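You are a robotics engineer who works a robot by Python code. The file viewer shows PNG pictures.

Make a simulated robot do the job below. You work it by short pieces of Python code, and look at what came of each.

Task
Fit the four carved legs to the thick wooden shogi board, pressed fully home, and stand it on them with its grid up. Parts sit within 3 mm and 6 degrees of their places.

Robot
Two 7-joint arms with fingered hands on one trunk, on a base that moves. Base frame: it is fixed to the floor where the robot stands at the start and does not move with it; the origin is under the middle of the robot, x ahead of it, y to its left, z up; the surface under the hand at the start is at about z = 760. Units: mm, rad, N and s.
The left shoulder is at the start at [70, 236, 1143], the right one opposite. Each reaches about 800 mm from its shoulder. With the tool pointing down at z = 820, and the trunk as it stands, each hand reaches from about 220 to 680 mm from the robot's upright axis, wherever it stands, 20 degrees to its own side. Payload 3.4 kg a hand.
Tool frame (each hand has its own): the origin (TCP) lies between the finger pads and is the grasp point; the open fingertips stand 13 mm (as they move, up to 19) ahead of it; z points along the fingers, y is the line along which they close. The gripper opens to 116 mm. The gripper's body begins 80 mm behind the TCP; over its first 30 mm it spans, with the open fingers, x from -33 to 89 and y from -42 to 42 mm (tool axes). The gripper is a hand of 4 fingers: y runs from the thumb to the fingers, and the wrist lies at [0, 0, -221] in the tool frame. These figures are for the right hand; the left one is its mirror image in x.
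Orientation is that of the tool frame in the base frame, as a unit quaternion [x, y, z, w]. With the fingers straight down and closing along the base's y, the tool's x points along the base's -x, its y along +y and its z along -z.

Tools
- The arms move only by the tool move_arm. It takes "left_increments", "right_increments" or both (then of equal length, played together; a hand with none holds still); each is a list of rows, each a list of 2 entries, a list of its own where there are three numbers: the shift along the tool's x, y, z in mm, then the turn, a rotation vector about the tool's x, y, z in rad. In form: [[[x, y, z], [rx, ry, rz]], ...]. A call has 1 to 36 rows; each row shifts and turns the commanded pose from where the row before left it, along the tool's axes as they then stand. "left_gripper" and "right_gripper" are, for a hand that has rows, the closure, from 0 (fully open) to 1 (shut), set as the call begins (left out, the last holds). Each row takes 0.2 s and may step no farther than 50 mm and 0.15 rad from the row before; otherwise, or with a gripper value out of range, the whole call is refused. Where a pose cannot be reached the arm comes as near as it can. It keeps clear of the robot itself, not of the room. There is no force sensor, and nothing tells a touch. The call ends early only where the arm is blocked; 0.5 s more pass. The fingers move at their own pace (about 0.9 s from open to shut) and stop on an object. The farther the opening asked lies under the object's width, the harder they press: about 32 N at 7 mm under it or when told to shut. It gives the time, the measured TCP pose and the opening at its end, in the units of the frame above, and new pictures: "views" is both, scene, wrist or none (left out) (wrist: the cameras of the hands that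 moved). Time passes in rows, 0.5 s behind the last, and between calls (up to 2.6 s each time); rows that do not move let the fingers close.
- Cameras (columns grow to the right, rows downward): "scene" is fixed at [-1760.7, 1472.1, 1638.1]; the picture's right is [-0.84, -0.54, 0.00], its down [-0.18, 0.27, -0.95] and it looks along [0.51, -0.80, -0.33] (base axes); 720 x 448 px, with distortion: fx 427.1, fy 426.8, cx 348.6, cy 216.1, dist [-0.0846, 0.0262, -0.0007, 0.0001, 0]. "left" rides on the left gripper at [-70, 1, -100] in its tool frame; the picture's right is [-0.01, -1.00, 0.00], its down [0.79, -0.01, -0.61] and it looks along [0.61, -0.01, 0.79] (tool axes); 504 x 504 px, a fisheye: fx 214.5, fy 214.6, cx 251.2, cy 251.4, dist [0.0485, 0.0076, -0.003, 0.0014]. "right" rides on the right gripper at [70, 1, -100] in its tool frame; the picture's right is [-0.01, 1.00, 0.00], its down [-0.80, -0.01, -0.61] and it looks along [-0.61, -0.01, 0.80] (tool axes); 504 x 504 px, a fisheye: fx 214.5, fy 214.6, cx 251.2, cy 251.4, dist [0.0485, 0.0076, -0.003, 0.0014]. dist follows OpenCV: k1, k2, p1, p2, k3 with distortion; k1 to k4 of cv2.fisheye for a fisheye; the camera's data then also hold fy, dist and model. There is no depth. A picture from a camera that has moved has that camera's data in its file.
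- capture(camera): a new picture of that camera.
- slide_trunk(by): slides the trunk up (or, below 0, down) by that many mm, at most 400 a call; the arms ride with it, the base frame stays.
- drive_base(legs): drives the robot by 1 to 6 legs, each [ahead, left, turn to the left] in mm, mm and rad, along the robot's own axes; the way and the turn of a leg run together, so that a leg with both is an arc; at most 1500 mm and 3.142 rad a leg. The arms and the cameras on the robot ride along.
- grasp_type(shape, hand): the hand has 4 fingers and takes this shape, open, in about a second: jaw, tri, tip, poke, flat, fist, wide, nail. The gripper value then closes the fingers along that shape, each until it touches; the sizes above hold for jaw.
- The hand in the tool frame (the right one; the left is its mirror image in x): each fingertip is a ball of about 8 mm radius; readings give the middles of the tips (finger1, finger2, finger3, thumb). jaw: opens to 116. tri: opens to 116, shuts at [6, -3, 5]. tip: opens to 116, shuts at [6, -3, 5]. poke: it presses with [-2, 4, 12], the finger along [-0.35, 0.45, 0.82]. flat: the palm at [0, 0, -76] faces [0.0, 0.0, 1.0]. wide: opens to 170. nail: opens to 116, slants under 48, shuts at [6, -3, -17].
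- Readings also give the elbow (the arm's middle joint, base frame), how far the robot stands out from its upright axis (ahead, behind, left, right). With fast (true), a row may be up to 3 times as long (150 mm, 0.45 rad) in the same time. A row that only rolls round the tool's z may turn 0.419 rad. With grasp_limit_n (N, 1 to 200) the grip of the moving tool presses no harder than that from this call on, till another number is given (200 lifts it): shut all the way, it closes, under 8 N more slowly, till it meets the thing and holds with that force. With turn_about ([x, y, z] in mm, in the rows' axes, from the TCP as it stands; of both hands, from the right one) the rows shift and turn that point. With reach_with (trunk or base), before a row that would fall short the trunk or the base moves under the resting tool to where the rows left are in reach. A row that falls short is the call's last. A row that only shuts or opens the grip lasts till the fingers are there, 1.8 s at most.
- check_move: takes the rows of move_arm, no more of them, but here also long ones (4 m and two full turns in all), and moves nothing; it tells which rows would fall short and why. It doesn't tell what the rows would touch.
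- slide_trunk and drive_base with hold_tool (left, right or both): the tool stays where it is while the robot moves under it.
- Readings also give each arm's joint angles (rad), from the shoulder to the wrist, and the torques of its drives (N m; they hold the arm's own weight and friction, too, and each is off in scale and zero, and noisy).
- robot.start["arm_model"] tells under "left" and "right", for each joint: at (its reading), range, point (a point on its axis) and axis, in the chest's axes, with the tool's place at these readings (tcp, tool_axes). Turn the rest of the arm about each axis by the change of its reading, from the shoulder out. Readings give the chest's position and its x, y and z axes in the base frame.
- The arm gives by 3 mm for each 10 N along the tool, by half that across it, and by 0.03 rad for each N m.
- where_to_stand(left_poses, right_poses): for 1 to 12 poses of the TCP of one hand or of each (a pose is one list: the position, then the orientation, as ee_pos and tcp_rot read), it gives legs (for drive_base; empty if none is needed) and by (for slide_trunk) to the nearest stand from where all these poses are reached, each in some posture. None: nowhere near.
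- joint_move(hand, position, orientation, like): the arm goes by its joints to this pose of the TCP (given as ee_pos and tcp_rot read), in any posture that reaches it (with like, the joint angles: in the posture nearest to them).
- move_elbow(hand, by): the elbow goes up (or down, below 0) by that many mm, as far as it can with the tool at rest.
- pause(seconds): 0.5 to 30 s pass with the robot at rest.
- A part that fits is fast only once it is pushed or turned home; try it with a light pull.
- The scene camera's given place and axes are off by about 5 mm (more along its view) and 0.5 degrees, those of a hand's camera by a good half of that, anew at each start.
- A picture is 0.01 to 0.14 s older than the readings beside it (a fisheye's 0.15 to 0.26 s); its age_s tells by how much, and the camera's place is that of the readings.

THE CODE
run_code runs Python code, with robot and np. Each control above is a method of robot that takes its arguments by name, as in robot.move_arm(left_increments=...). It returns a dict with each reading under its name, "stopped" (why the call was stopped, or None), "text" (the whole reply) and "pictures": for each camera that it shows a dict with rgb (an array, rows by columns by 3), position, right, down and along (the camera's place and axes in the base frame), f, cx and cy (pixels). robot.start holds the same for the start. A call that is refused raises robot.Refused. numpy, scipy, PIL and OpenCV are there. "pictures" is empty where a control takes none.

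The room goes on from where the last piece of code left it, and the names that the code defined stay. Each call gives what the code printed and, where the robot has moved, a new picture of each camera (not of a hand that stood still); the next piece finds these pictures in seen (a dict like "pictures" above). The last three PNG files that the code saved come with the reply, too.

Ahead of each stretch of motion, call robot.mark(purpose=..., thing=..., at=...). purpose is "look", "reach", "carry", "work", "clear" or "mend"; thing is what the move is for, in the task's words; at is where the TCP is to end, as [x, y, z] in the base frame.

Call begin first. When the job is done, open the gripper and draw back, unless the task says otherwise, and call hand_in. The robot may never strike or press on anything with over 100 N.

Request:
begin()

```text
The code runs in /workdir/runs/start0.
t: 0.0
left_ee_pos: [442.3, 257.6, 1014.9]
left_tcp_rot: [0.0, 1.0, 0.0, -0.001]
left_width: 116.0
left_shape: jaw
left_fingertips: [[-18.5, 65.8, 5.0], [19.1, 66.5, 5.0], [19.7, -66.1, 5.0], [-18.6, -65.5, 4.8]]
left_joint angles: [1.274, 0.974, -0.911, 1.911, -1.599, 2.011, -0.696]
left_joint torques: [7.49, 0.34, 6.41, 0.55, 0.03, 0.02, 0.03]
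left_elbow: [239.0, 452.2, 1107.5]
right_ee_pos: [476.3, -125.4, 1088.7]
right_tcp_rot: [0.001, 1.0, 0.0, 0.0]
right_width: 115.6
right_shape: jaw
right_fingertips: [[18.8, 66.0, 4.8], [-18.5, 66.6, 4.4], [-18.7, -65.5, 4.5], [18.0, -66.9, 4.8]]
right_joint angles: [1.672, 0.531, -1.18, 1.566, -1.478, 2.011, 2.644]
right_joint torques: [9.6, -1.82, 4.84, 0.67, 0.07, -0.06, 0.15]
right_elbow: [316.8, -350.6, 1178.5]
trunk travel left (down, up): [-650.0, 290.0]
robot x, y, heading: [0.4, -0.4, -0.004]
stands out: [537.0, 263.0, 526.0, 425.0]
chest position: [2.3, 0.3, 1142.5]
chest axes: [[1.0, 0.0, -0.0029], [0.0, 1.0, -0.0005], [0.0029, 0.0005, 1.0]]
at 0 s; pictures: scene, right, left
```

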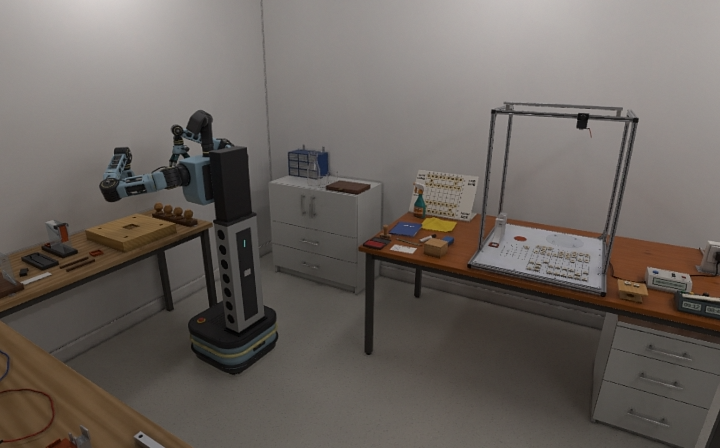

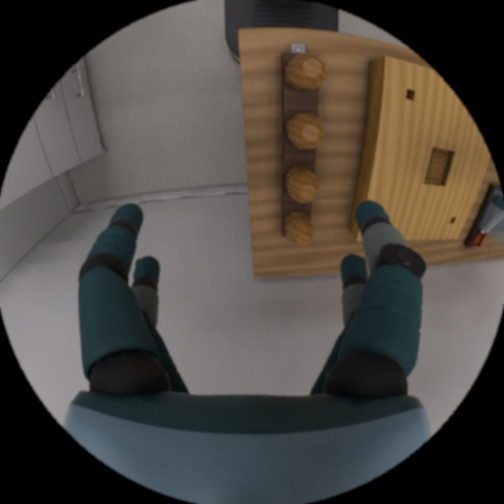

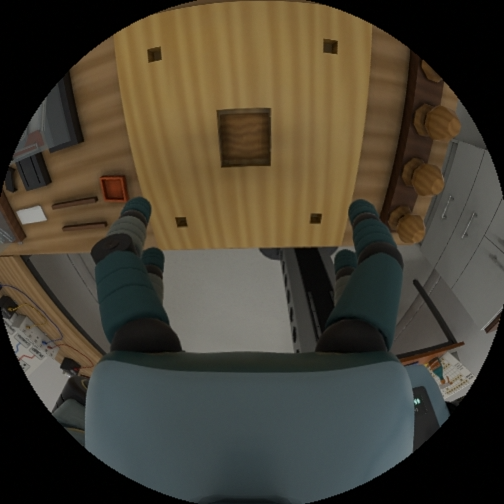

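```python
from PIL import Image
import cv2, json
print(robot.start.keys())
P=robot.start['pictures']
for k,v in P.items():
    print(k,{a:(b if a!='rgb' else b.shape) for a,b in v.items()})
def up(rgb,name,box=None,s=2):
    im=Image.fromarray(rgb)
    if box: im=im.crop(box)
    im=im.resize((int(im.width*s),int(im.height*s)),Image.LANCZOS)
    im.save(name)
up(P['scene']['rgb'],'s.png',(0,140,260,330),5)
up(P['left']['rgb'],'l.png',None,2.5)
up(P['right']['rgb'],'r.png',(220,0,504,300),4)
print(robot.start['arm_model'])
```

```text
dict_keys(['stopped', 'text', 't', 'left_ee_pos', 'left_tcp_rot', 'left_width', 'left_shape', 'left_fingertips', 'left_joint angles', 'left_joint torques', 'left_elbow', 'right_ee_pos', 'right_tcp_rot', 'right_width', 'right_shape', 'right_fingertips', 'right_joint angles', 'right_joint torques', 'right_elbow', 'trunk travel left (down, up)', 'robot x, y, heading', 'stands out', 'chest position', 'chest axes', 'pictures', 'arm_model'])
scene {'position': array([-1760.7,  1472.1,  1638.1]), 'right': array([-0.8415, -0.5402,  0.    ]), 'down': array([-0.1763,  0.2746, -0.9452]), 'along': array([ 0.5106, -0.7954, -0.3264]), 'f': 427.1, 'cx': 348.6, 'cy': 216.1, 'fy': 426.8, 'dist': array([-0.0846,  0.0262, -0.0007,  0.0001,  0.    ]), 'model': 'radial', 'age_s': 0.124, 'rgb': (448, 720, 3)}
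right {'position': array([ 406.6, -122.6, 1187. ]), 'right': array([ 9.8e-03,  1.0e+00, -1.0e-04]), 'down': array([ 0.796 , -0.0077,  0.6053]), 'along': array([ 0.6053, -0.006 , -0.796 ]), 'f': 214.5, 'cx': 251.2, 'cy': 251.4, 'fy': 214.6, 'dist': array([ 0.0485,  0.0076, -0.003 ,  0.0014]), 'model': 'fisheye', 'age_s': 0.242, 'rgb': (504, 504, 3)}
left {'position': array([ 510.2,  258.3, 1114.2]), 'right': array([ 8.8e-03, -1.0e+00,  5.0e-04]), 'down': array([-0.795 , -0.0068,  0.6066]), 'along': array([-0.6065, -0.0058, -0.795 ]), 'f': 214.5, 'cx': 251.2, 'cy': 251.4, 'fy': 214.6, 'dist': array([ 0.0485,  0.0076, -0.003 ,  0.0014]), 'model': 'fisheye', 'age_s': 0.239, 'rgb': (504, 504, 3)}
{'left': {'at': [1.27339, 0.97442, -0.91124, 1.91166, -1.59872, 2.01027, -0.69569], 'range': [[-1.15192, 2.96706], [-0.40143, 2.56563], [-2.56563, 2.56563], [0.03491, 2.51327], [-2.86234, 2.86234], [-2.00713, 2.00713], [-3.00197, 3.00197]], 'point': [[66.6, 168.6, 0.4], [66.6, 235.5, 0.4], [110.7, 303.4, -12.9], [236.7, 449.1, -32.7], [315.0, 399.6, 8.3], [434.2, 256.2, 96.6], [434.5, 256.2, 41.6]], 'axis': [[0.0, -1.0, -0.0005], [0.2903, -0.0005, 0.9569], [-0.5375, -0.8275, 0.1626], [0.2558, -0.3437, -0.9036], [-0.5776, 0.6952, -0.4279], [0.7678, 0.6407, 0.0045], [-0.0051, -0.0008, 1.0]], 'slides': [False, False, False, False, False, False, False], 'tcp': [435.3, 256.4, -124.8], 'tool_axes': [[-1.0, 0.0002, -0.0051], [0.0002, 1.0, 0.0008], [0.0051, 0.0008, -1.0]]}, 'right': {'at': [1.67237, 0.5311, -1.17984, 1.56608, -1.47829, 2.01097, 2.64348], 'range': [[-1.15192, 2.96706], [-0.40143, 2.56563], [-2.56563, 2.56563], [0.03491, 2.51327], [-2.86234, 2.86234], [-2.00713, 2.00713], [-3.00197, 3.00197]], 'point': [[66.6, -169.8, 0.2], [66.6, -236.7, 0.2], [137.0, -278.3, 7.5], [313.4, -352.4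, 37.0], [379.7, -289.9, 81.1], [468.5, -125.9, 169.6], [468.7, -125.9, 114.6]], 'axis': [[0.0, -1.0, -0.0005], [0.1043, 0.0005, -0.9945], [0.8575, -0.5066, 0.0897], [-0.2884, -0.329, 0.8992], [0.4301, 0.7945, 0.4286], [-0.8784, 0.4778, -0.0042], [0.005, 0.0004, -1.0]], 'slides': [False, False, False, False, False, False, False], 'tcp': [469.6, -125.8, -51.9], 'tool_axes': [[-1.0, 0.0002, -0.005], [0.0002, 1.0, 0.0004], [0.005, 0.0004, -1.0]]}}
at 0 s; pictures: s.png, l.png, r.png
```

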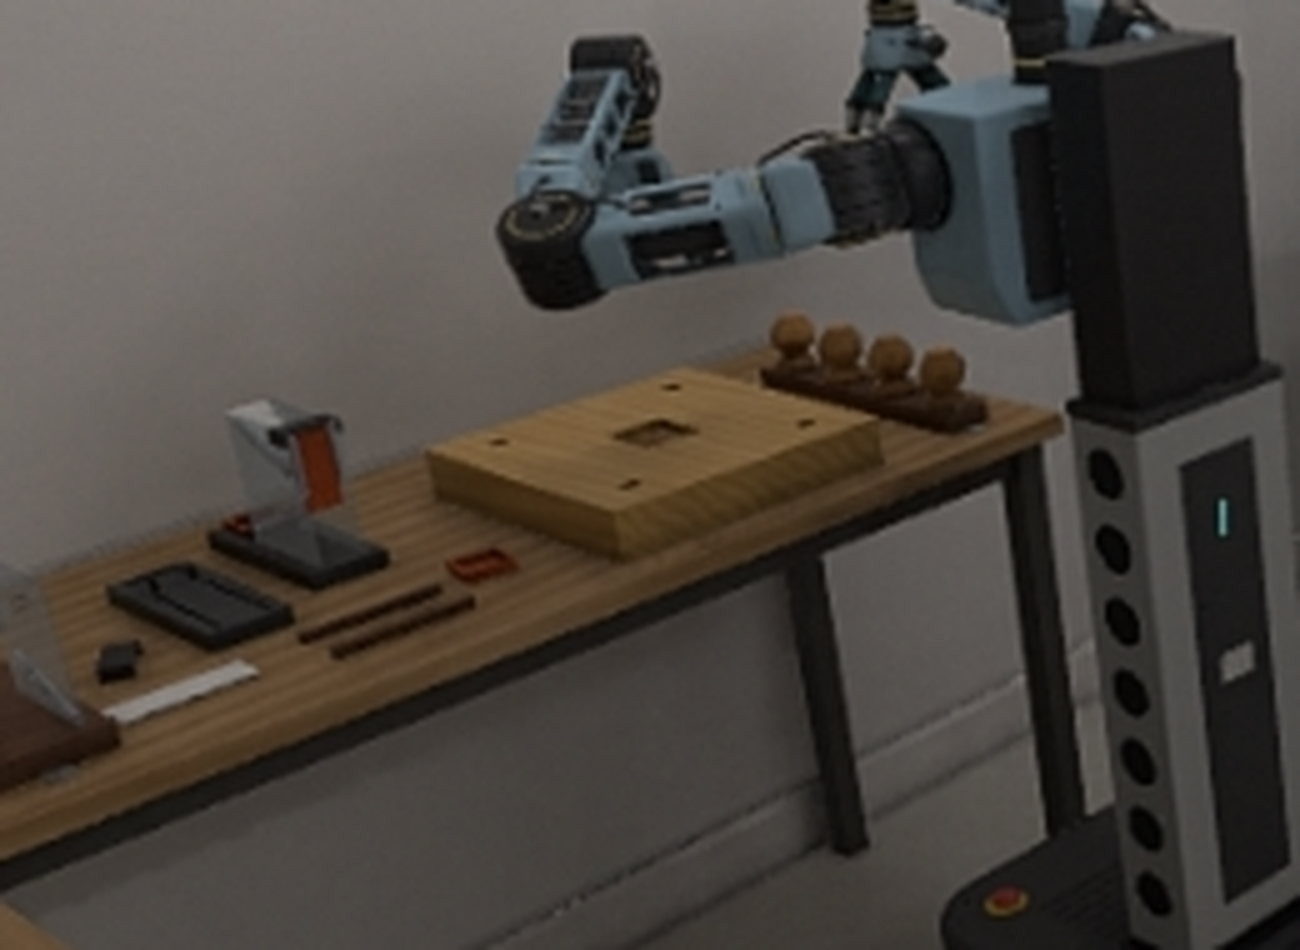

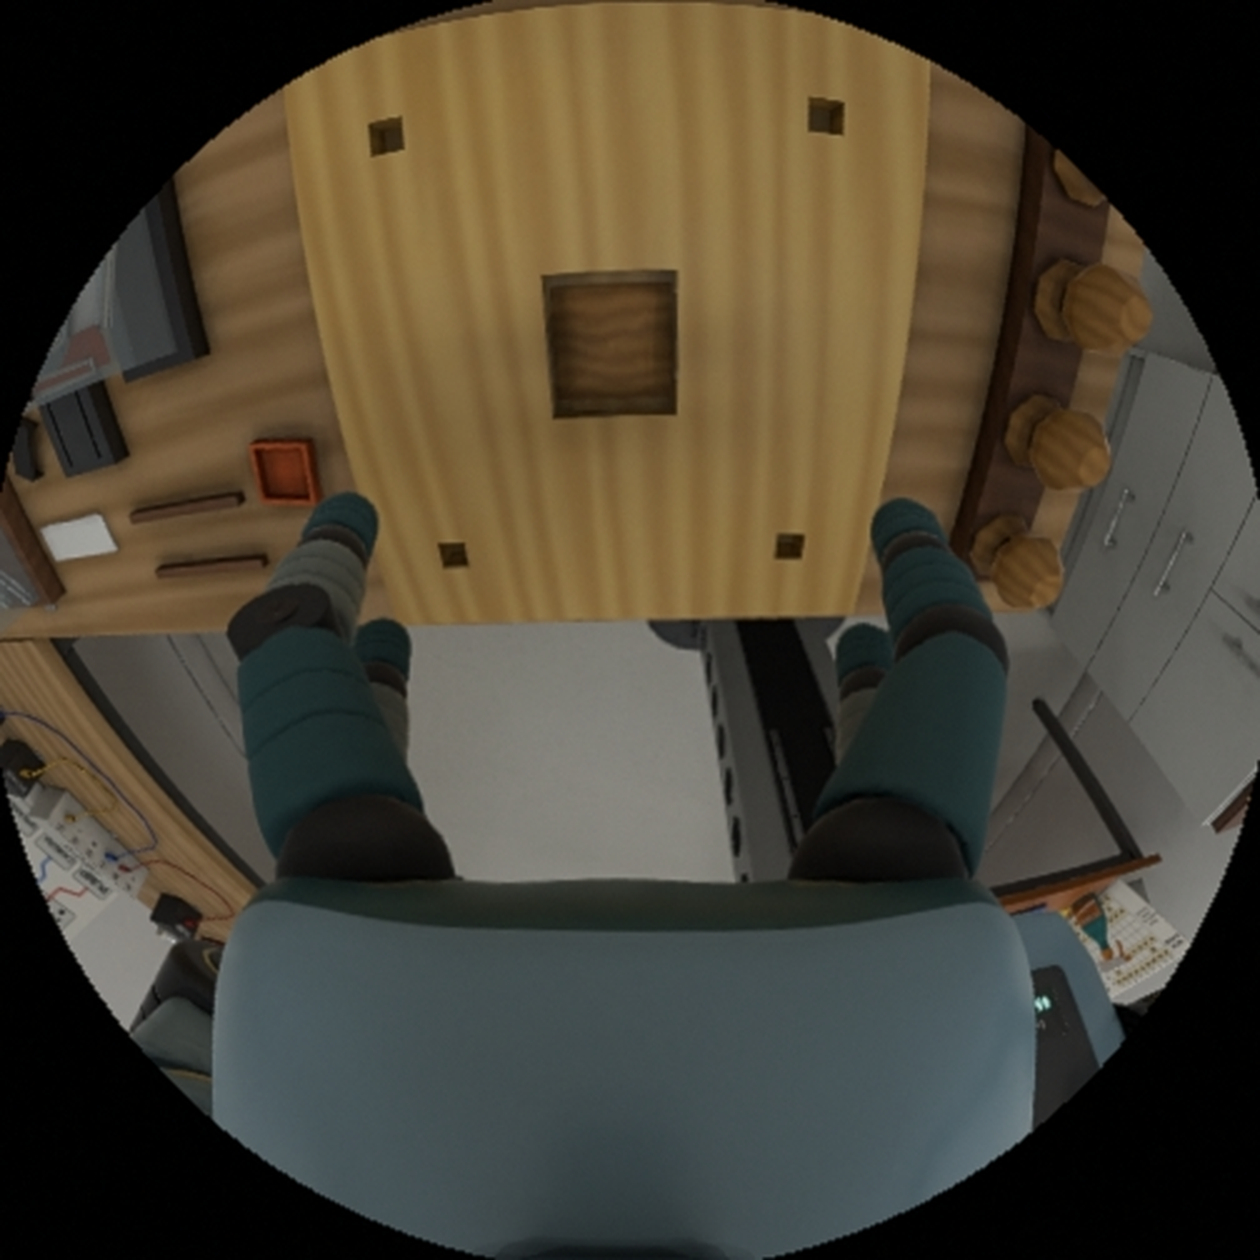

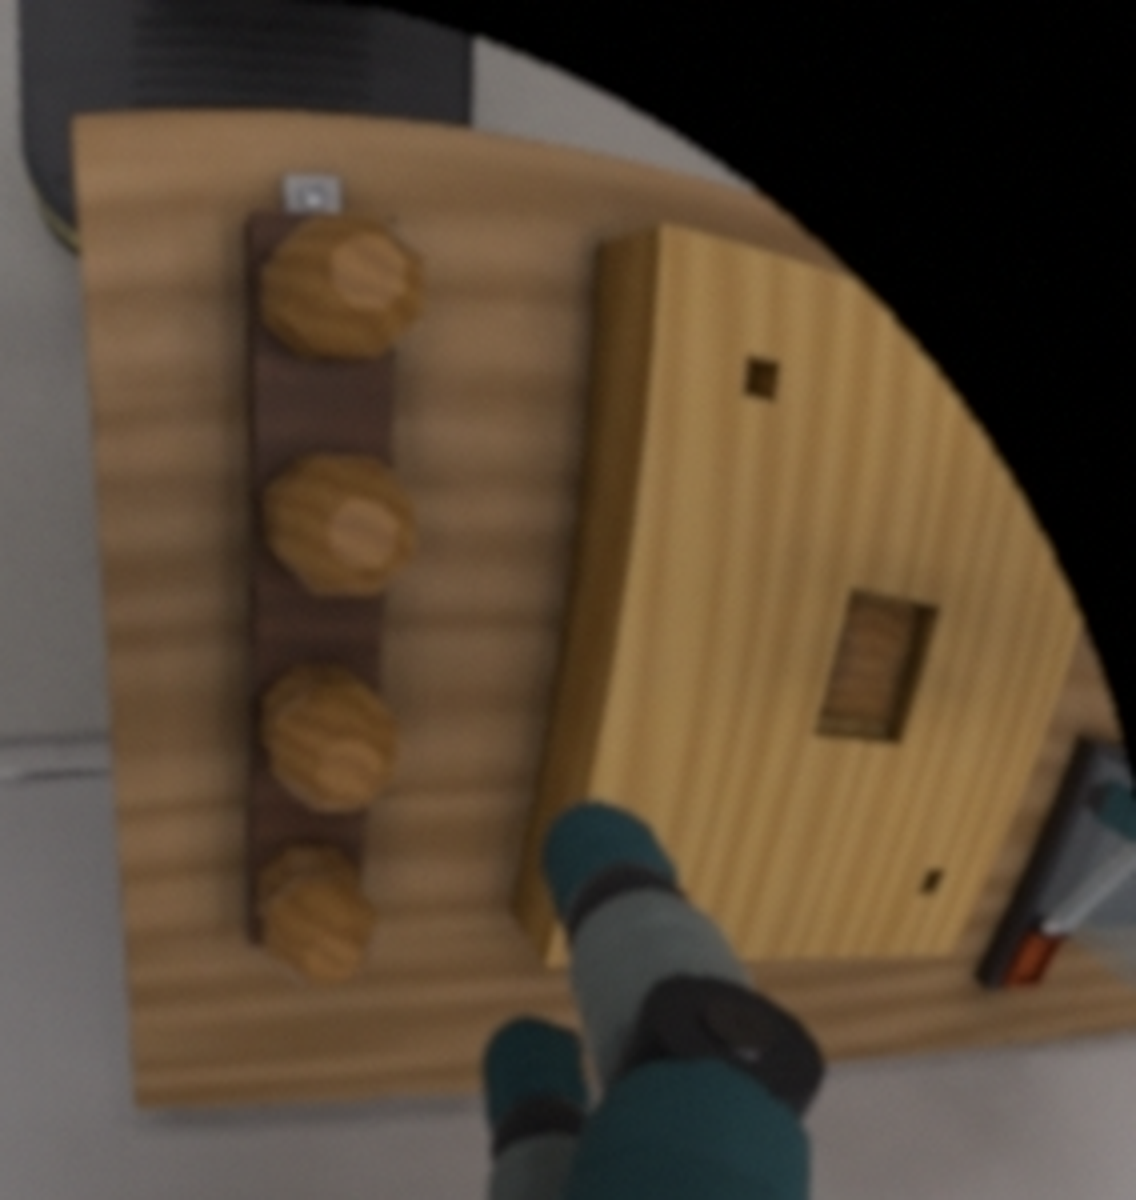

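```python
from scipy.spatial.transform import Rotation as Rot
from scipy.optimize import least_squares
np.set_printoptions(precision=2,suppress=True,linewidth=160)
def camR(c):
    M=np.array([c['right'],c['down'],c['along']],float)
    u,s,vt=np.linalg.svd(M); return u@vt
def proj(c,X):
    X=np.atleast_2d(np.array(X,float)); q=(X-c['position'])@camR(c).T
    K=np.array([[c['f'],0,c['cx']],[0,c['fy'],c['cy']],[0,0,1.]])
    d=np.array(c['dist'],float)
    if c['model']=='fisheye':
        r=np.hypot(q[:,0],q[:,1])+1e-12; th=np.arctan2(r,q[:,2])
        td=th*(1+d[0]*th**2+d[1]*th**4+d[2]*th**6+d[3]*th**8)
        return np.stack([c['f']*td*q[:,0]/r+c['cx'],c['fy']*td*q[:,1]/r+c['cy']],1)
    p,_=cv2.projectPoints(q.reshape(-1,1,3),np.zeros(3),np.zeros(3),K,d); return p.reshape(-1,2)
def ray(c,uv):
    uv=np.atleast_2d(np.array(uv,float)); d=np.array(c['dist'],float)
    if c['model']=='fisheye':
        x=(uv[:,0]-c['cx'])/c['f']; y=(uv[:,1]-c['cy'])/c['fy']; td=np.hypot(x,y)+1e-12; th=td.copy()
        for _ in range(30):
            f=th*(1+d[0]*th**2+d[1]*th**4+d[2]*th**6+d[3]*th**8)-td
            g=1+3*d[0]*th**2+5*d[1]*th**4+7*d[2]*th**6+9*d[3]*th**8; th-=f/g
        q=np.stack([np.sin(th)*x/td,np.sin(th)*y/td,np.cos(th)],1)
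    else:
        K=np.array([[c['f'],0,c['cx']],[0,c['fy'],c['cy']],[0,0,1.]])
        n=cv2.undistortPoints(uv.reshape(-1,1,2),K,d).reshape(-1,2); q=np.c_[n,np.ones(len(n))]; q/=np.linalg.norm(q,axis=1)[:,None]
    return q@camR(c)
def onz(c,uv,z):
    r=ray(c,uv); t=(z-c['position'][2])/r[:,2]; return c['position']+r*t[:,None]
def tri(obs):
    A=np.zeros((3,3));b=np.zeros(3)
    for c,uv in obs:
        r=ray(c,uv)[0]; M=np.eye(3)-np.outer(r,r); A+=M; b+=M@c['position']
    X=np.linalg.solve(A,b)
    return X,[proj(c,X)[0]-np.array(uv) for c,uv in obs]
def ortho(c,z,x0,x1,y0,y1,s=2.0):
    # top view: up = +x, left=+y
    xs=np.arange(x1,x0,-1/s); ys=np.arange(y1,y0,-1/s)
    XX,YY=np.meshgrid(xs,ys,indexing='ij'); p=proj(c,np.c_[XX.ravel(),YY.ravel(),np.full(XX.size,z)])
    return cv2.remap(c['rgb'],p[:,0].reshape(XX.shape).astype('f4'),p[:,1].reshape(XX.shape).astype('f4'),cv2.INTER_CUBIC)
L0,R0,S0=P['left'],P['right'],P['scene']
def l(u,v): return ((u+.5)/2.5-.5,(v+.5)/2.5-.5)
def r_(u,v): return ((u+.5)/4-.5+220,(v+.5)/4-.5)
def s_(u,v): return ((u+.5)/5-.5,(v+.5)/5-.5+140)
print('near right hole',tri([(L0,l(789,546)),(R0,r_(761,378))]), tri([(L0,l(789,546)),(R0,r_(761,378)),(S0,s_(806,423))]))
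print('far left hole',tri([(L0,l(386,136)),(R0,r_(932,881))]),tri([(L0,l(386,136)),(R0,r_(932,881)),(S0,s_(499,442))]))
print('heso', tri([(L0,l(677,414)),(R0,r_(851,590))]),tri([(L0,l(553,418)),(R0,r_(939,604))]),tri([(L0,l(542,275)),(R0,r_(899,744))]),tri([(L0,l(678,269)),(R0,r_(815,737))]))
print('corner near right', tri([(L0,l(851,614)),(R0,r_(661,225))]))
print('table corner', tri([(L0,l(1048,614)),(R0,r_(74,118))]), tri([(S0,s_(1062,411)),(R0,r_(74,118))]))
print('leg tops', tri([(L0,l(1132,318)),(R0,r_(345,765))]), tri([(L0,l(1093,462)),(R0,r_(365,532))]), tri([(L0,l(1045,586)),(R0,r_(369,270))]))
```

```text
near right hole (array([348.4 , 153.96, 816.09]), [array([-0.51,  1.42]), array([-0.79,  1.05])]) (array([349.19, 156.54, 814.61]), [array([-2.17,  0.5 ]), array([-0.23,  1.79]), array([ 0.74, -0.25])])
far left hole (array([588.52, 376.5 , 825.88]), [array([-0.06,  0.68]), array([-0.14,  0.31])]) (array([593.8 , 388.04, 813.39]), [array([-4.73,  0.25]), array([-1.32, -0.15]), array([ 0.71, -0.15])])
heso (array([433.26, 231.45, 820.74]), [array([-0.32,  0.95]), array([-0.39,  0.55])]) (array([428.86, 300.37, 818.35]), [array([-0.53,  1.83]), array([-0.78,  0.92])]) (array([508.11, 302.01, 821.18]), [array([-0.26,  1.09]), array([-0.33,  0.54])]) (array([511.4 , 234.06, 823.17]), [array([-0.22,  0.72]), array([-0.2,  0.4])])
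corner near right (array([293.82,  95.42, 814.01]), [array([-0.42,  1.16]), array([-0.74,  1.06])])
table corner (array([ 265.56, -143.87,  770.77]), [array([-0.64,  1.45]), array([-0.59,  2.11])]) (array([ 261.62, -137.8 ,  758.34]), [array([ 1.09, -0.39]), array([3.35, 2.12])])
leg tops (array([535.37, -31.21, 847.94]), [array([ 0.48, -0.67]), array([ 0.17, -0.72])]) (array([440.69, -33.15, 848.83]), [array([-0.45,  0.76]), array([-0.29,  0.87])]) (array([343.87, -37.81, 846.96]), [array([-0.74,  1.6 ]), array([-0.83,  1.98])])
at 0 s; pictures: none, as the robot has not moved
```

```python
Image.fromarray(ortho(L0,817,250,720,50,500,2.4)).save('o1.png')
up(L0['rgb'],'l.png',(370,40,480,260),6)
up(S0['rgb'],'s.png',(140,190,220,240),14)
print(onz(L0,[l(386,136),l(826,116),l(453,554),l(789,546)],817))
print(onz(L0,[l(397,625),l(851,614),l(285,92),l(930,62),l(640,3)],817))
print(onz(R0,[r_(661,225),r_(547,966),r_(955,957)],817),onz(R0,[r_(597,244),r_(514,912),r_(74,118),r_(137,1105)],760))
print(onz(S0,[s_(616,515),s_(878,416),s_(686,368),s_(428,449)],817), onz(S0,[s_(623,559),s_(885,462),s_(436,495)],760))
```

```text
[[591.84 380.   817.  ]
 [599.94 162.45 817.  ]
 [344.07 371.08 817.  ]
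 [351.52 153.87 817.  ]]
[[285.93 425.7  817.  ]
 [298.56  96.9  817.  ]
 [630.3  436.51 817.  ]
 [642.99 107.99 817.  ]
 [651.12 254.15 817.  ]]
[[292.53  94.93 817.  ]
 [661.32 110.55 817.  ]
 [649.52 455.4  817.  ]] [[ 292.67   94.98  760.  ]
 [ 660.57  111.95  760.  ]
 [ 257.93 -143.36  760.  ]
 [ 815.86 -119.29  760.  ]]
[[266.89 440.91 817.  ]
 [292.94 104.98 817.  ]
 [645.35 127.78 817.  ]
 [631.26 453.31 817.  ]] [[287.13 432.03 760.  ]
 [294.07 103.6  760.  ]
 [638.36 452.29 760.  ]]
at 0 s; pictures: o1.png, l.png, s.png
```

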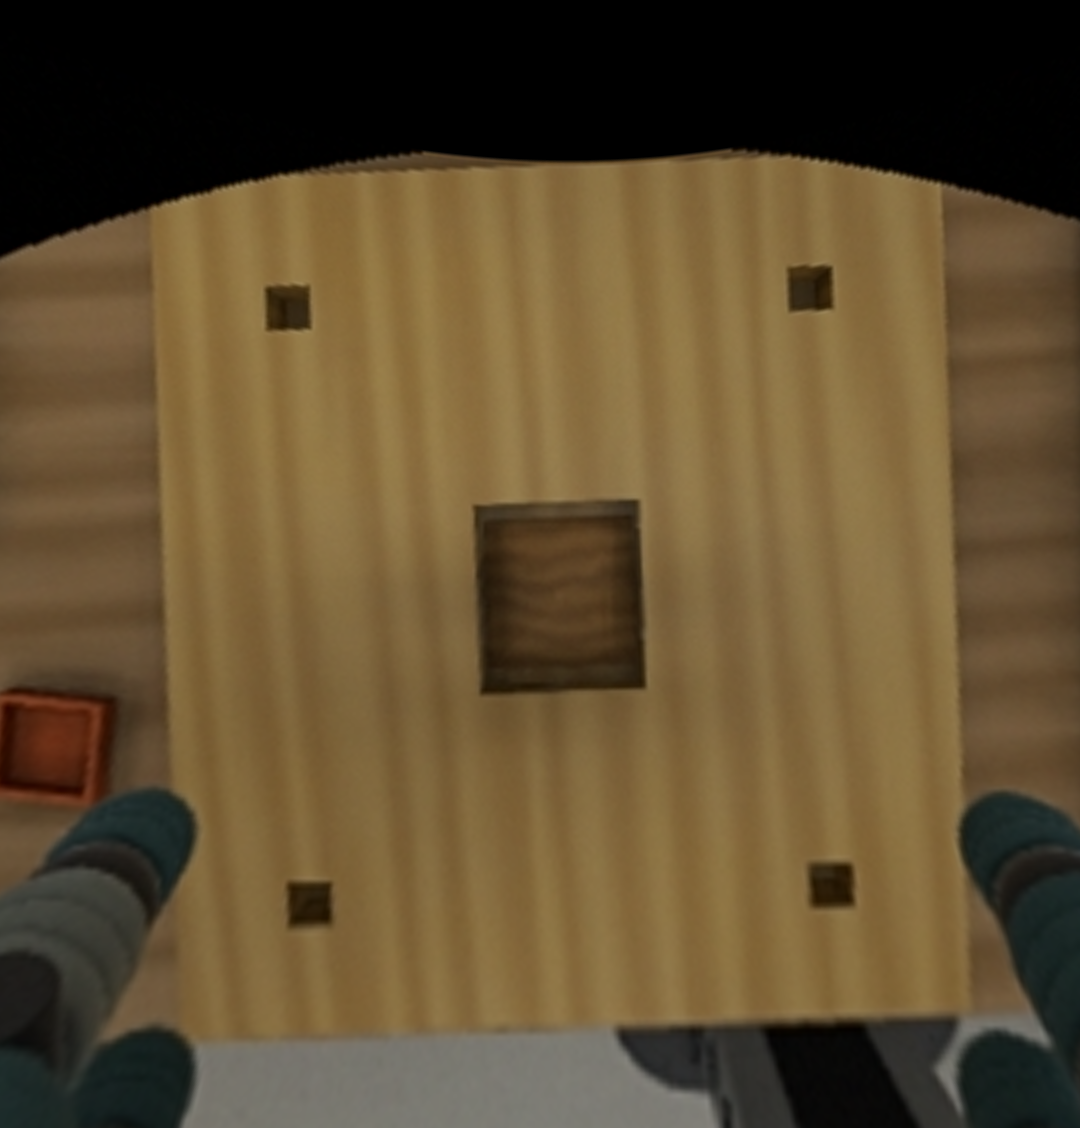

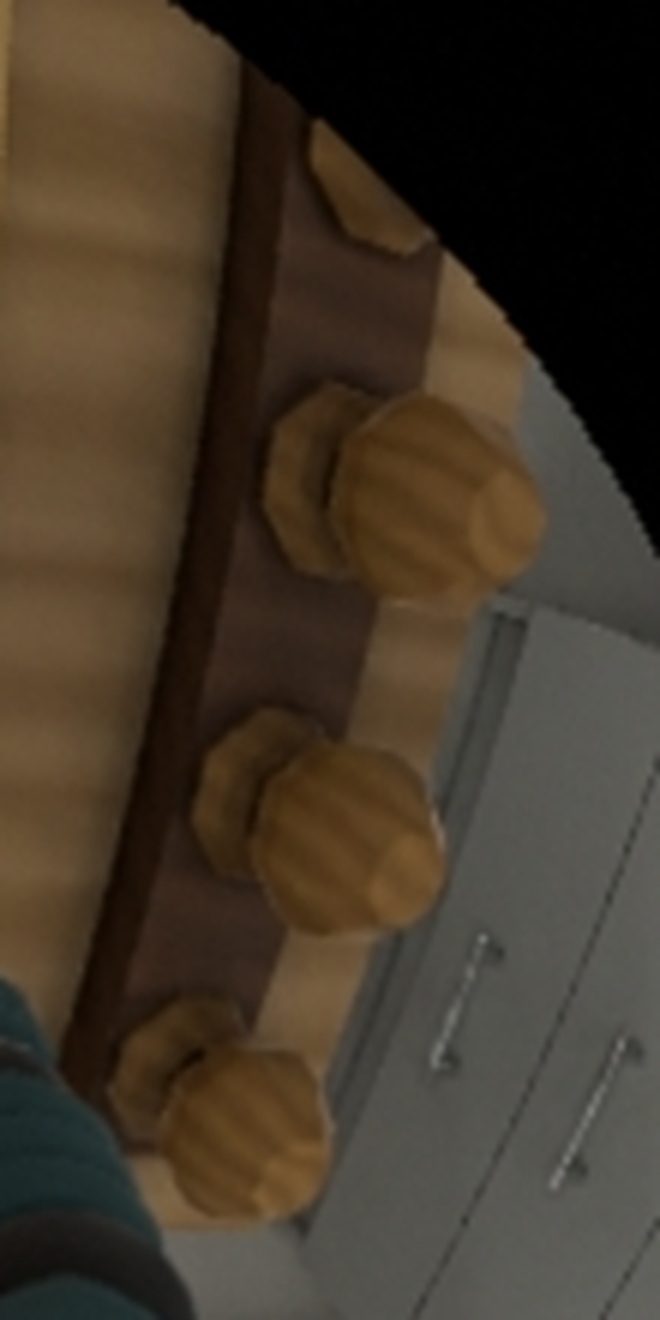

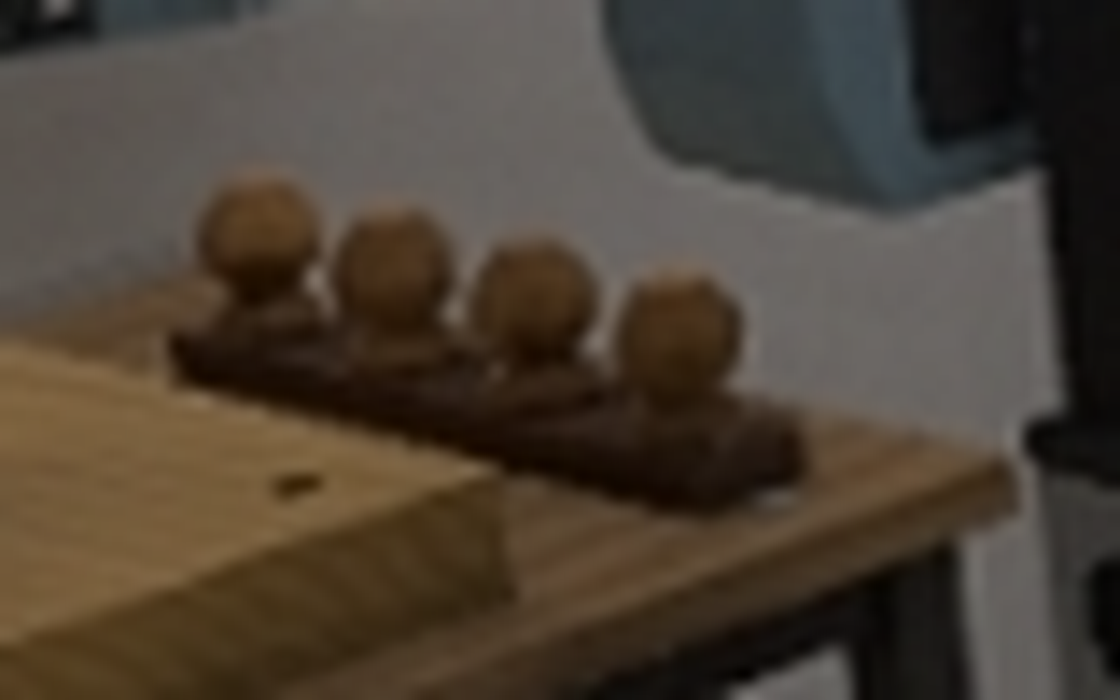

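```python
def view(c,target,half=60,n=600,upv=(0,0,1)):
    # virtual pinhole view centred on target; returns image and a function pixel->source pixel
    t=np.array(target,float); a=t-c['position']; D=np.linalg.norm(a); a/=D
    r=np.cross(a,np.array(upv,float)); r/=np.linalg.norm(r); d=np.cross(a,r)
    g=(np.arange(n)-n/2+.5)*2*half/n; U,V=np.meshgrid(g,g)
    X=t+U[...,None]*r+V[...,None]*d; p=proj(c,X.reshape(-1,3))
    im=cv2.remap(c['rgb'],p[:,0].reshape(n,n).astype('f4'),p[:,1].reshape(n,n).astype('f4'),cv2.INTER_CUBIC)
    vc=dict(position=c['position'],right=r,down=d,along=a,f=D*n/2/half,fy=D*n/2/half,cx=n/2-.5,cy=n/2-.5,dist=np.zeros(5),model='radial',rgb=im)
    return vc
def bright(im,g=1.6): return np.clip(im.astype(float)*g,0,255).astype('u1')
legs0=[(344,-38),(440,-33),(535,-30),(631,-26)]
Image.fromarray(bright(np.vstack([np.hstack([view(R0,(x,y,825),50,400,(1,0,0))['rgb'] for x,y in legs0]),np.hstack([view(L0,(x,y,815),50,400)['rgb'] for x,y in legs0])]),1.5)).save('a.png')
Image.fromarray(bright(np.hstack([ortho(L0,760,200,850,400,950,1.3),ortho(S0,760,200,850,400,950,1.3)]))).save('b.png')
print('wall',onz(R0,[(150,197),(230,190)],0))
print('device base',onz(L0,[l(209,354),l(125,381),l(173,180)],760), onz(S0,[s_(318,590),s_(388,563),s_(209,546)],760))
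for z in (880,900,920): print(z,onz(S0,[s_(228,412),s_(268,400),s_(335,418),s_(270,432)],z))
print('tray',onz(L0,[l(250,440),l(312,438),l(322,503),l(263,505)],770))
```

```text
wall [[ 875.49 -760.78    0.  ]
 [ 858.12 -250.85    0.  ]]
device base [[489.85 564.21 760.  ]
 [487.   662.19 760.  ]
 [620.79 568.53 760.  ]] [[477.86 653.59 760.  ]
 [487.22 578.42 760.  ]
 [699.67 667.15 760.  ]]
880 [[755.93 598.49 880.  ]
 [760.5  554.88 880.  ]
 [632.54 540.76 880.  ]
 [646.58 601.61 880.  ]]
900 [[689.53 621.54 900.  ]
 [693.99 579.08 900.  ]
 [569.4  565.33 900.  ]
 [583.07 624.57 900.  ]]
920 [[623.14 644.59 920.  ]
 [627.47 603.28 920.  ]
 [506.26 589.9  920.  ]
 [519.57 647.54 920.  ]]
tray [[421.4  537.82 770.  ]
 [416.6  482.46 770.  ]
 [365.36 488.24 770.  ]
 [367.82 544.08 770.  ]]
at 0 s; pictures: a.png, b.png
```

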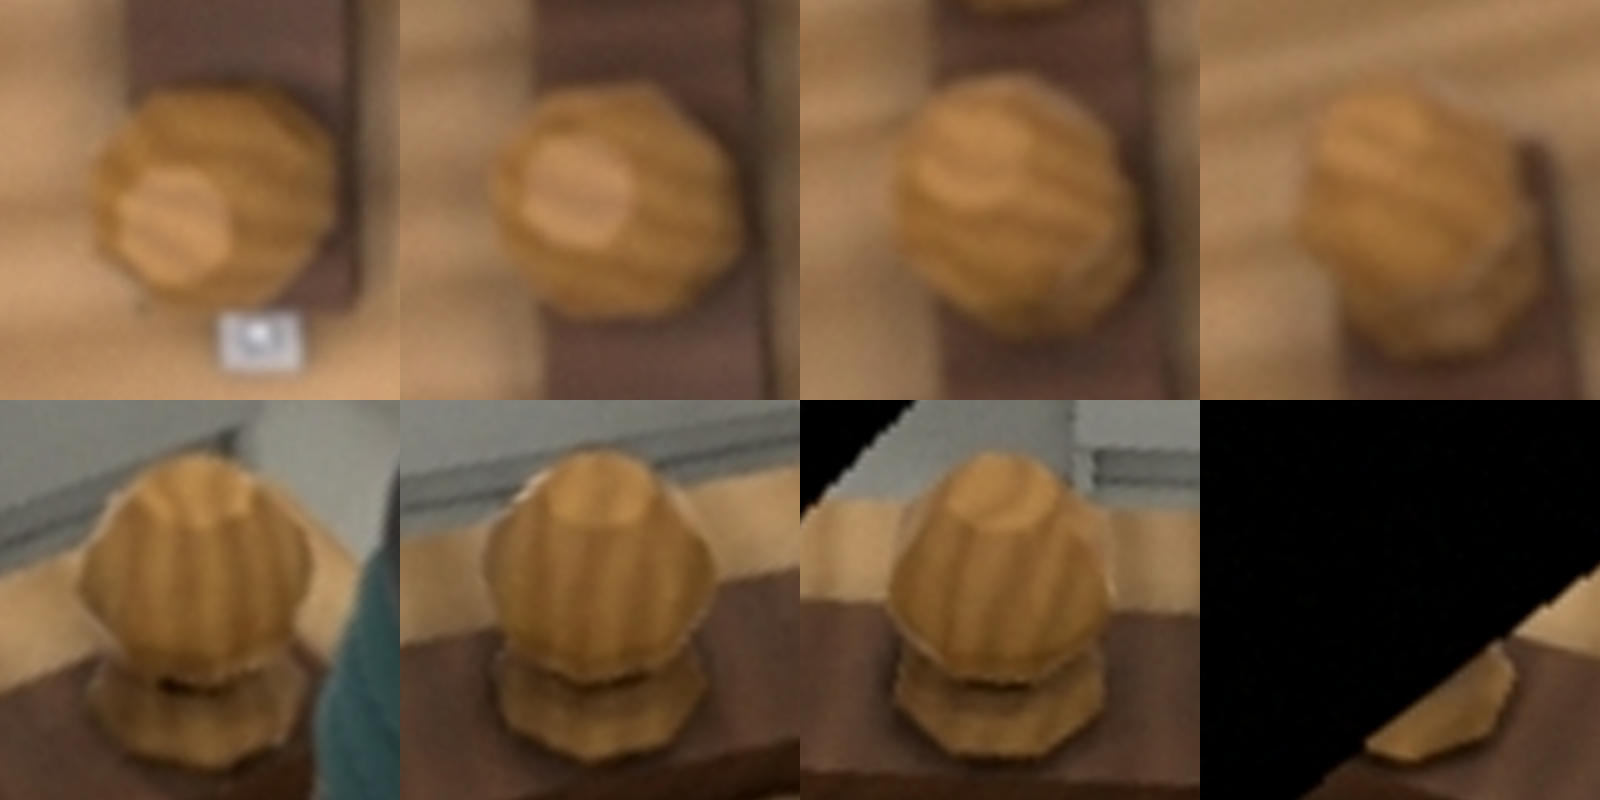

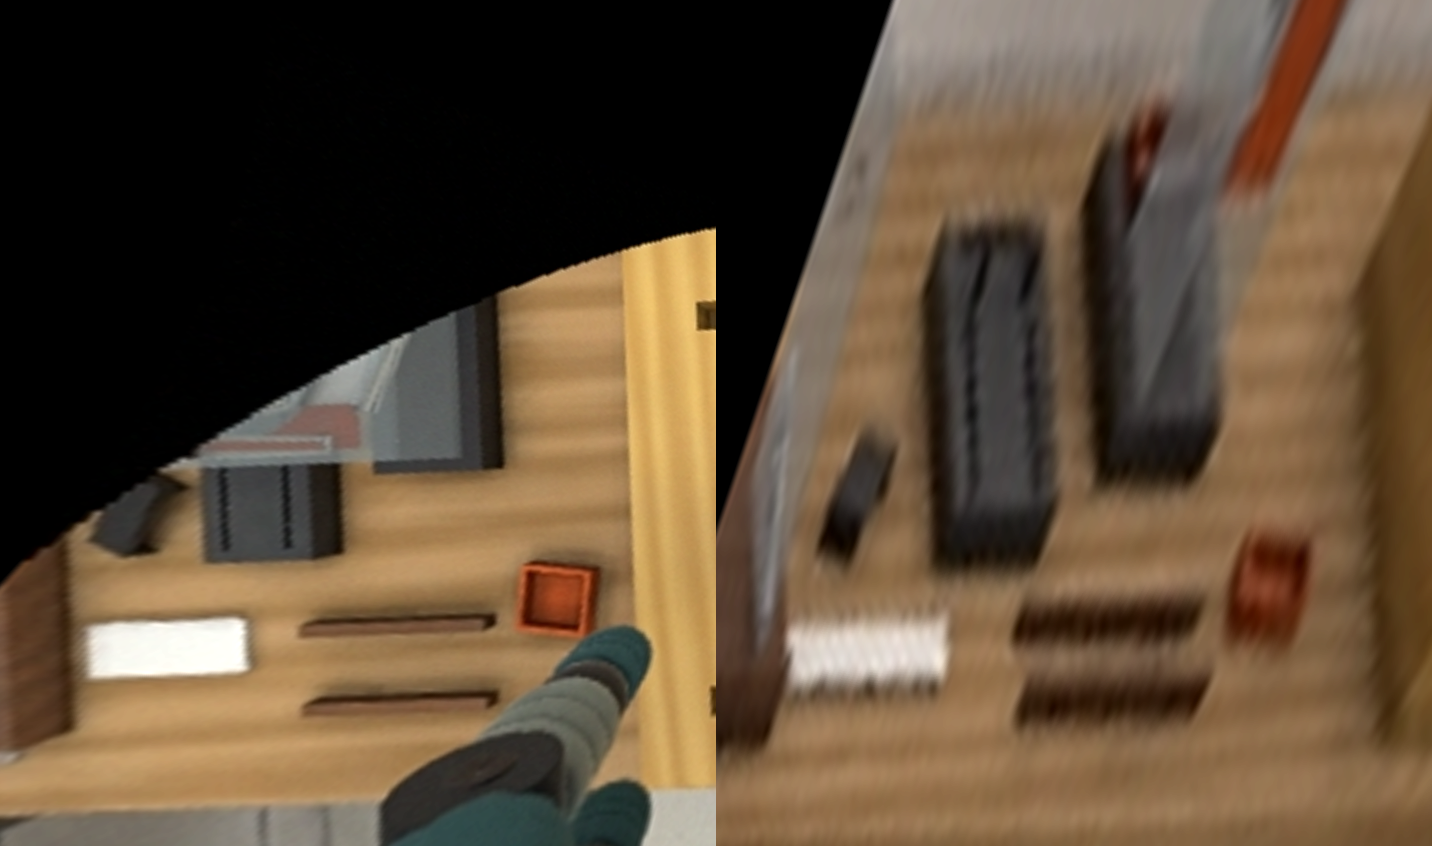

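```python
up(bright(S0['rgb'],1.7),'s.png',(140,130,320,390),5)
print('table leg foot',onz(S0,[s_(1065,850),s_(850,852)],0))
AM=robot.start['arm_model']
def fk(hand,q,chest=(2.3,0.3,1142.5),full=False):
    m=AM[hand]; R=np.eye(3); t=np.zeros(3); pts=[]; axs=[]
    for i in range(7):
        p=np.array(m['point'][i]); a=np.array(m['axis'][i]); a=a/np.linalg.norm(a)
        pts.append(R@p+t+chest); axs.append(R@a)
        Ri=Rot.from_rotvec(a*(q[i]-m['at'][i])).as_matrix()
        t=R@(p-Ri@p)+t; R=R@Ri
    T=np.array(m['tool_axes']).T
    pos=R@np.array(m['tcp'])+t+chest
    return (pos,R@T,np.array(pts),np.array(axs)) if full else (pos,R@T)
def ik(hand,pos,Rm,q0,chest=(2.3,0.3,1142.5),w=0.5,marg=0.03):
    rg=np.array(AM[hand]['range']); chest=np.array(chest,float); q0=np.clip(q0,rg[:,0]+marg+1e-4,rg[:,1]-marg-1e-4); mid=rg.mean(1); hw=(rg[:,1]-rg[:,0])/2
    def f(q):
        p,R=fk(hand,q,chest); return np.r_[p-pos,200*Rot.from_matrix(R@Rm.T).as_rotvec(),w*(q-q0),1.0*((q-mid)/hw)**3]
    s=least_squares(f,q0,bounds=(rg[:,0]+marg,rg[:,1]-marg),max_nfev=60); return s.x,np.linalg.norm(s.fun[:6])
def down(yaw): return Rot.from_euler('z',yaw,degrees=True).as_matrix()@np.diag([-1.,1,-1])
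for base in [(100,265),(70,200),(60,265)]:
  for dz in (0,):
    print(base,dz)
    for p in [(344,-38,825),(631,-26,825),(351,154,855),(600,162,855),(344,371,855),(592,380,855),(592,380,940)]:
        out=[]
        for yaw in (-45,0,45,90):
            q,e=ik('right',np.array(p,float),down(yaw),np.array(AM['right']['at']),(base[0]+2,base[1],1142+dz)); out.append((round(e,1),round(q[5],2),round(q[6],2)))
        print('  ',p,[tuple(map(float,o)) for o in out])
```

```text
table leg foot [[ 508.81 -239.3     0.  ]
 [ 765.83  -58.42    0.  ]]
(100, 265) 0
   (344, -38, 825) [(26.7, 1.49, 2.97), (22.5, 1.23, 2.42), (22.4, 1.22, 1.63), (22.4, 1.22, 0.85)]
   (631, -26, 825) [(0.0, 1.44, 2.91), (0.0, 1.42, 2.13), (0.0, 1.41, 1.35), (0.0, 1.41, 0.56)]
   (351, 154, 855) [(12.5, 0.2, 2.97), (15.2, 1.98, 2.97), (7.9, 1.62, 2.48), (7.8, 1.57, 1.71)]
   (600, 162, 855) [(18.1, 1.98, 2.97), (0.0, 1.48, 2.59), (0.0, 1.46, 1.81), (0.0, 1.45, 1.03)]
   (344, 371, 855) [(61.8, 0.32, 2.97), (25.4, 0.61, 2.97), (0.0, 1.49, 2.76), (0.0, 1.45, 1.98)]
   (592, 380, 855) [(41.5, 1.84, 2.97), (0.0, 1.48, 2.64), (0.0, 1.48, 1.86), (0.0, 1.47, 1.07)]
   (592, 380, 940) [(36.6, 1.1, 2.97), (0.0, 1.58, 2.66), (0.0, 1.58, 1.87), (0.0, 1.58, 1.09)]
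(70, 200) 0
   (344, -38, 825) [(58.7, 1.28, 2.97), (11.2, 1.49, 2.69), (11.1, 1.47, 1.91), (11.1, 1.47, 1.12)]
   (631, -26, 825) [(0.0, 1.47, 2.97), (0.0, 1.42, 2.19), (0.0, 1.42, 1.41), (0.0, 1.41, 0.62)]
   (351, 154, 855) [(2.8, 0.29, 2.97), (20.3, 1.98, 2.97), (0.0, 1.49, 2.57), (0.0, 1.45, 1.79)]
   (600, 162, 855) [(0.1, 1.98, 2.97), (0.0, 1.47, 2.55), (0.0, 1.46, 1.77), (0.0, 1.46, 0.98)]
   (344, 371, 855) [(85.8, 0.4, 2.97), (38.3, 0.86, 2.97), (0.0, 1.5, 2.6), (0.0, 1.48, 1.81)]
   (592, 380, 855) [(68.8, 1.15, 2.97), (37.7, 1.35, 2.61), (37.7, 1.35, 1.82), (37.7, 1.35, 1.04)]
   (592, 380, 940) [(67.4, 1.17, 2.97), (35.8, 1.46, 2.61), (35.8, 1.46, 1.83), (35.8, 1.46, 1.04)]
(60, 265) 0
   (344, -38, 825) [(23.4, 1.44, 2.97), (0.0, 1.29, 2.46), (0.0, 1.29, 1.68), (0.0, 1.29, 0.89)]
   (631, -26, 825) [(0.0, 1.44, 2.8), (0.0, 1.42, 2.02), (0.0, 1.41, 1.23), (0.0, 1.41, 0.45)]
   (351, 154, 855) [(89.4, 0.78, 2.97), (0.8, 1.98, 2.97), (0.0, 1.51, 2.4), (0.0, 1.47, 1.62)]
   (600, 162, 855) [(0.0, 1.95, 2.97), (0.0, 1.47, 2.46), (0.0, 1.46, 1.68), (0.0, 1.46, 0.89)]
   (344, 371, 855) [(57.8, 0.4, 2.97), (14.2, 0.69, 2.97), (0.0, 1.47, 2.63), (0.0, 1.45, 1.85)]
   (592, 380, 855) [(37.8, 1.65, 2.97), (8.6, 1.45, 2.46), (8.6, 1.45, 1.67), (8.6, 1.45, 0.89)]
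   (592, 380, 940) [(35.3, 1.24, 2.97), (6.6, 1.57, 2.46), (6.6, 1.57, 1.68), (6.6, 1.57, 0.89)]
at 0 s; pictures: s.png
```

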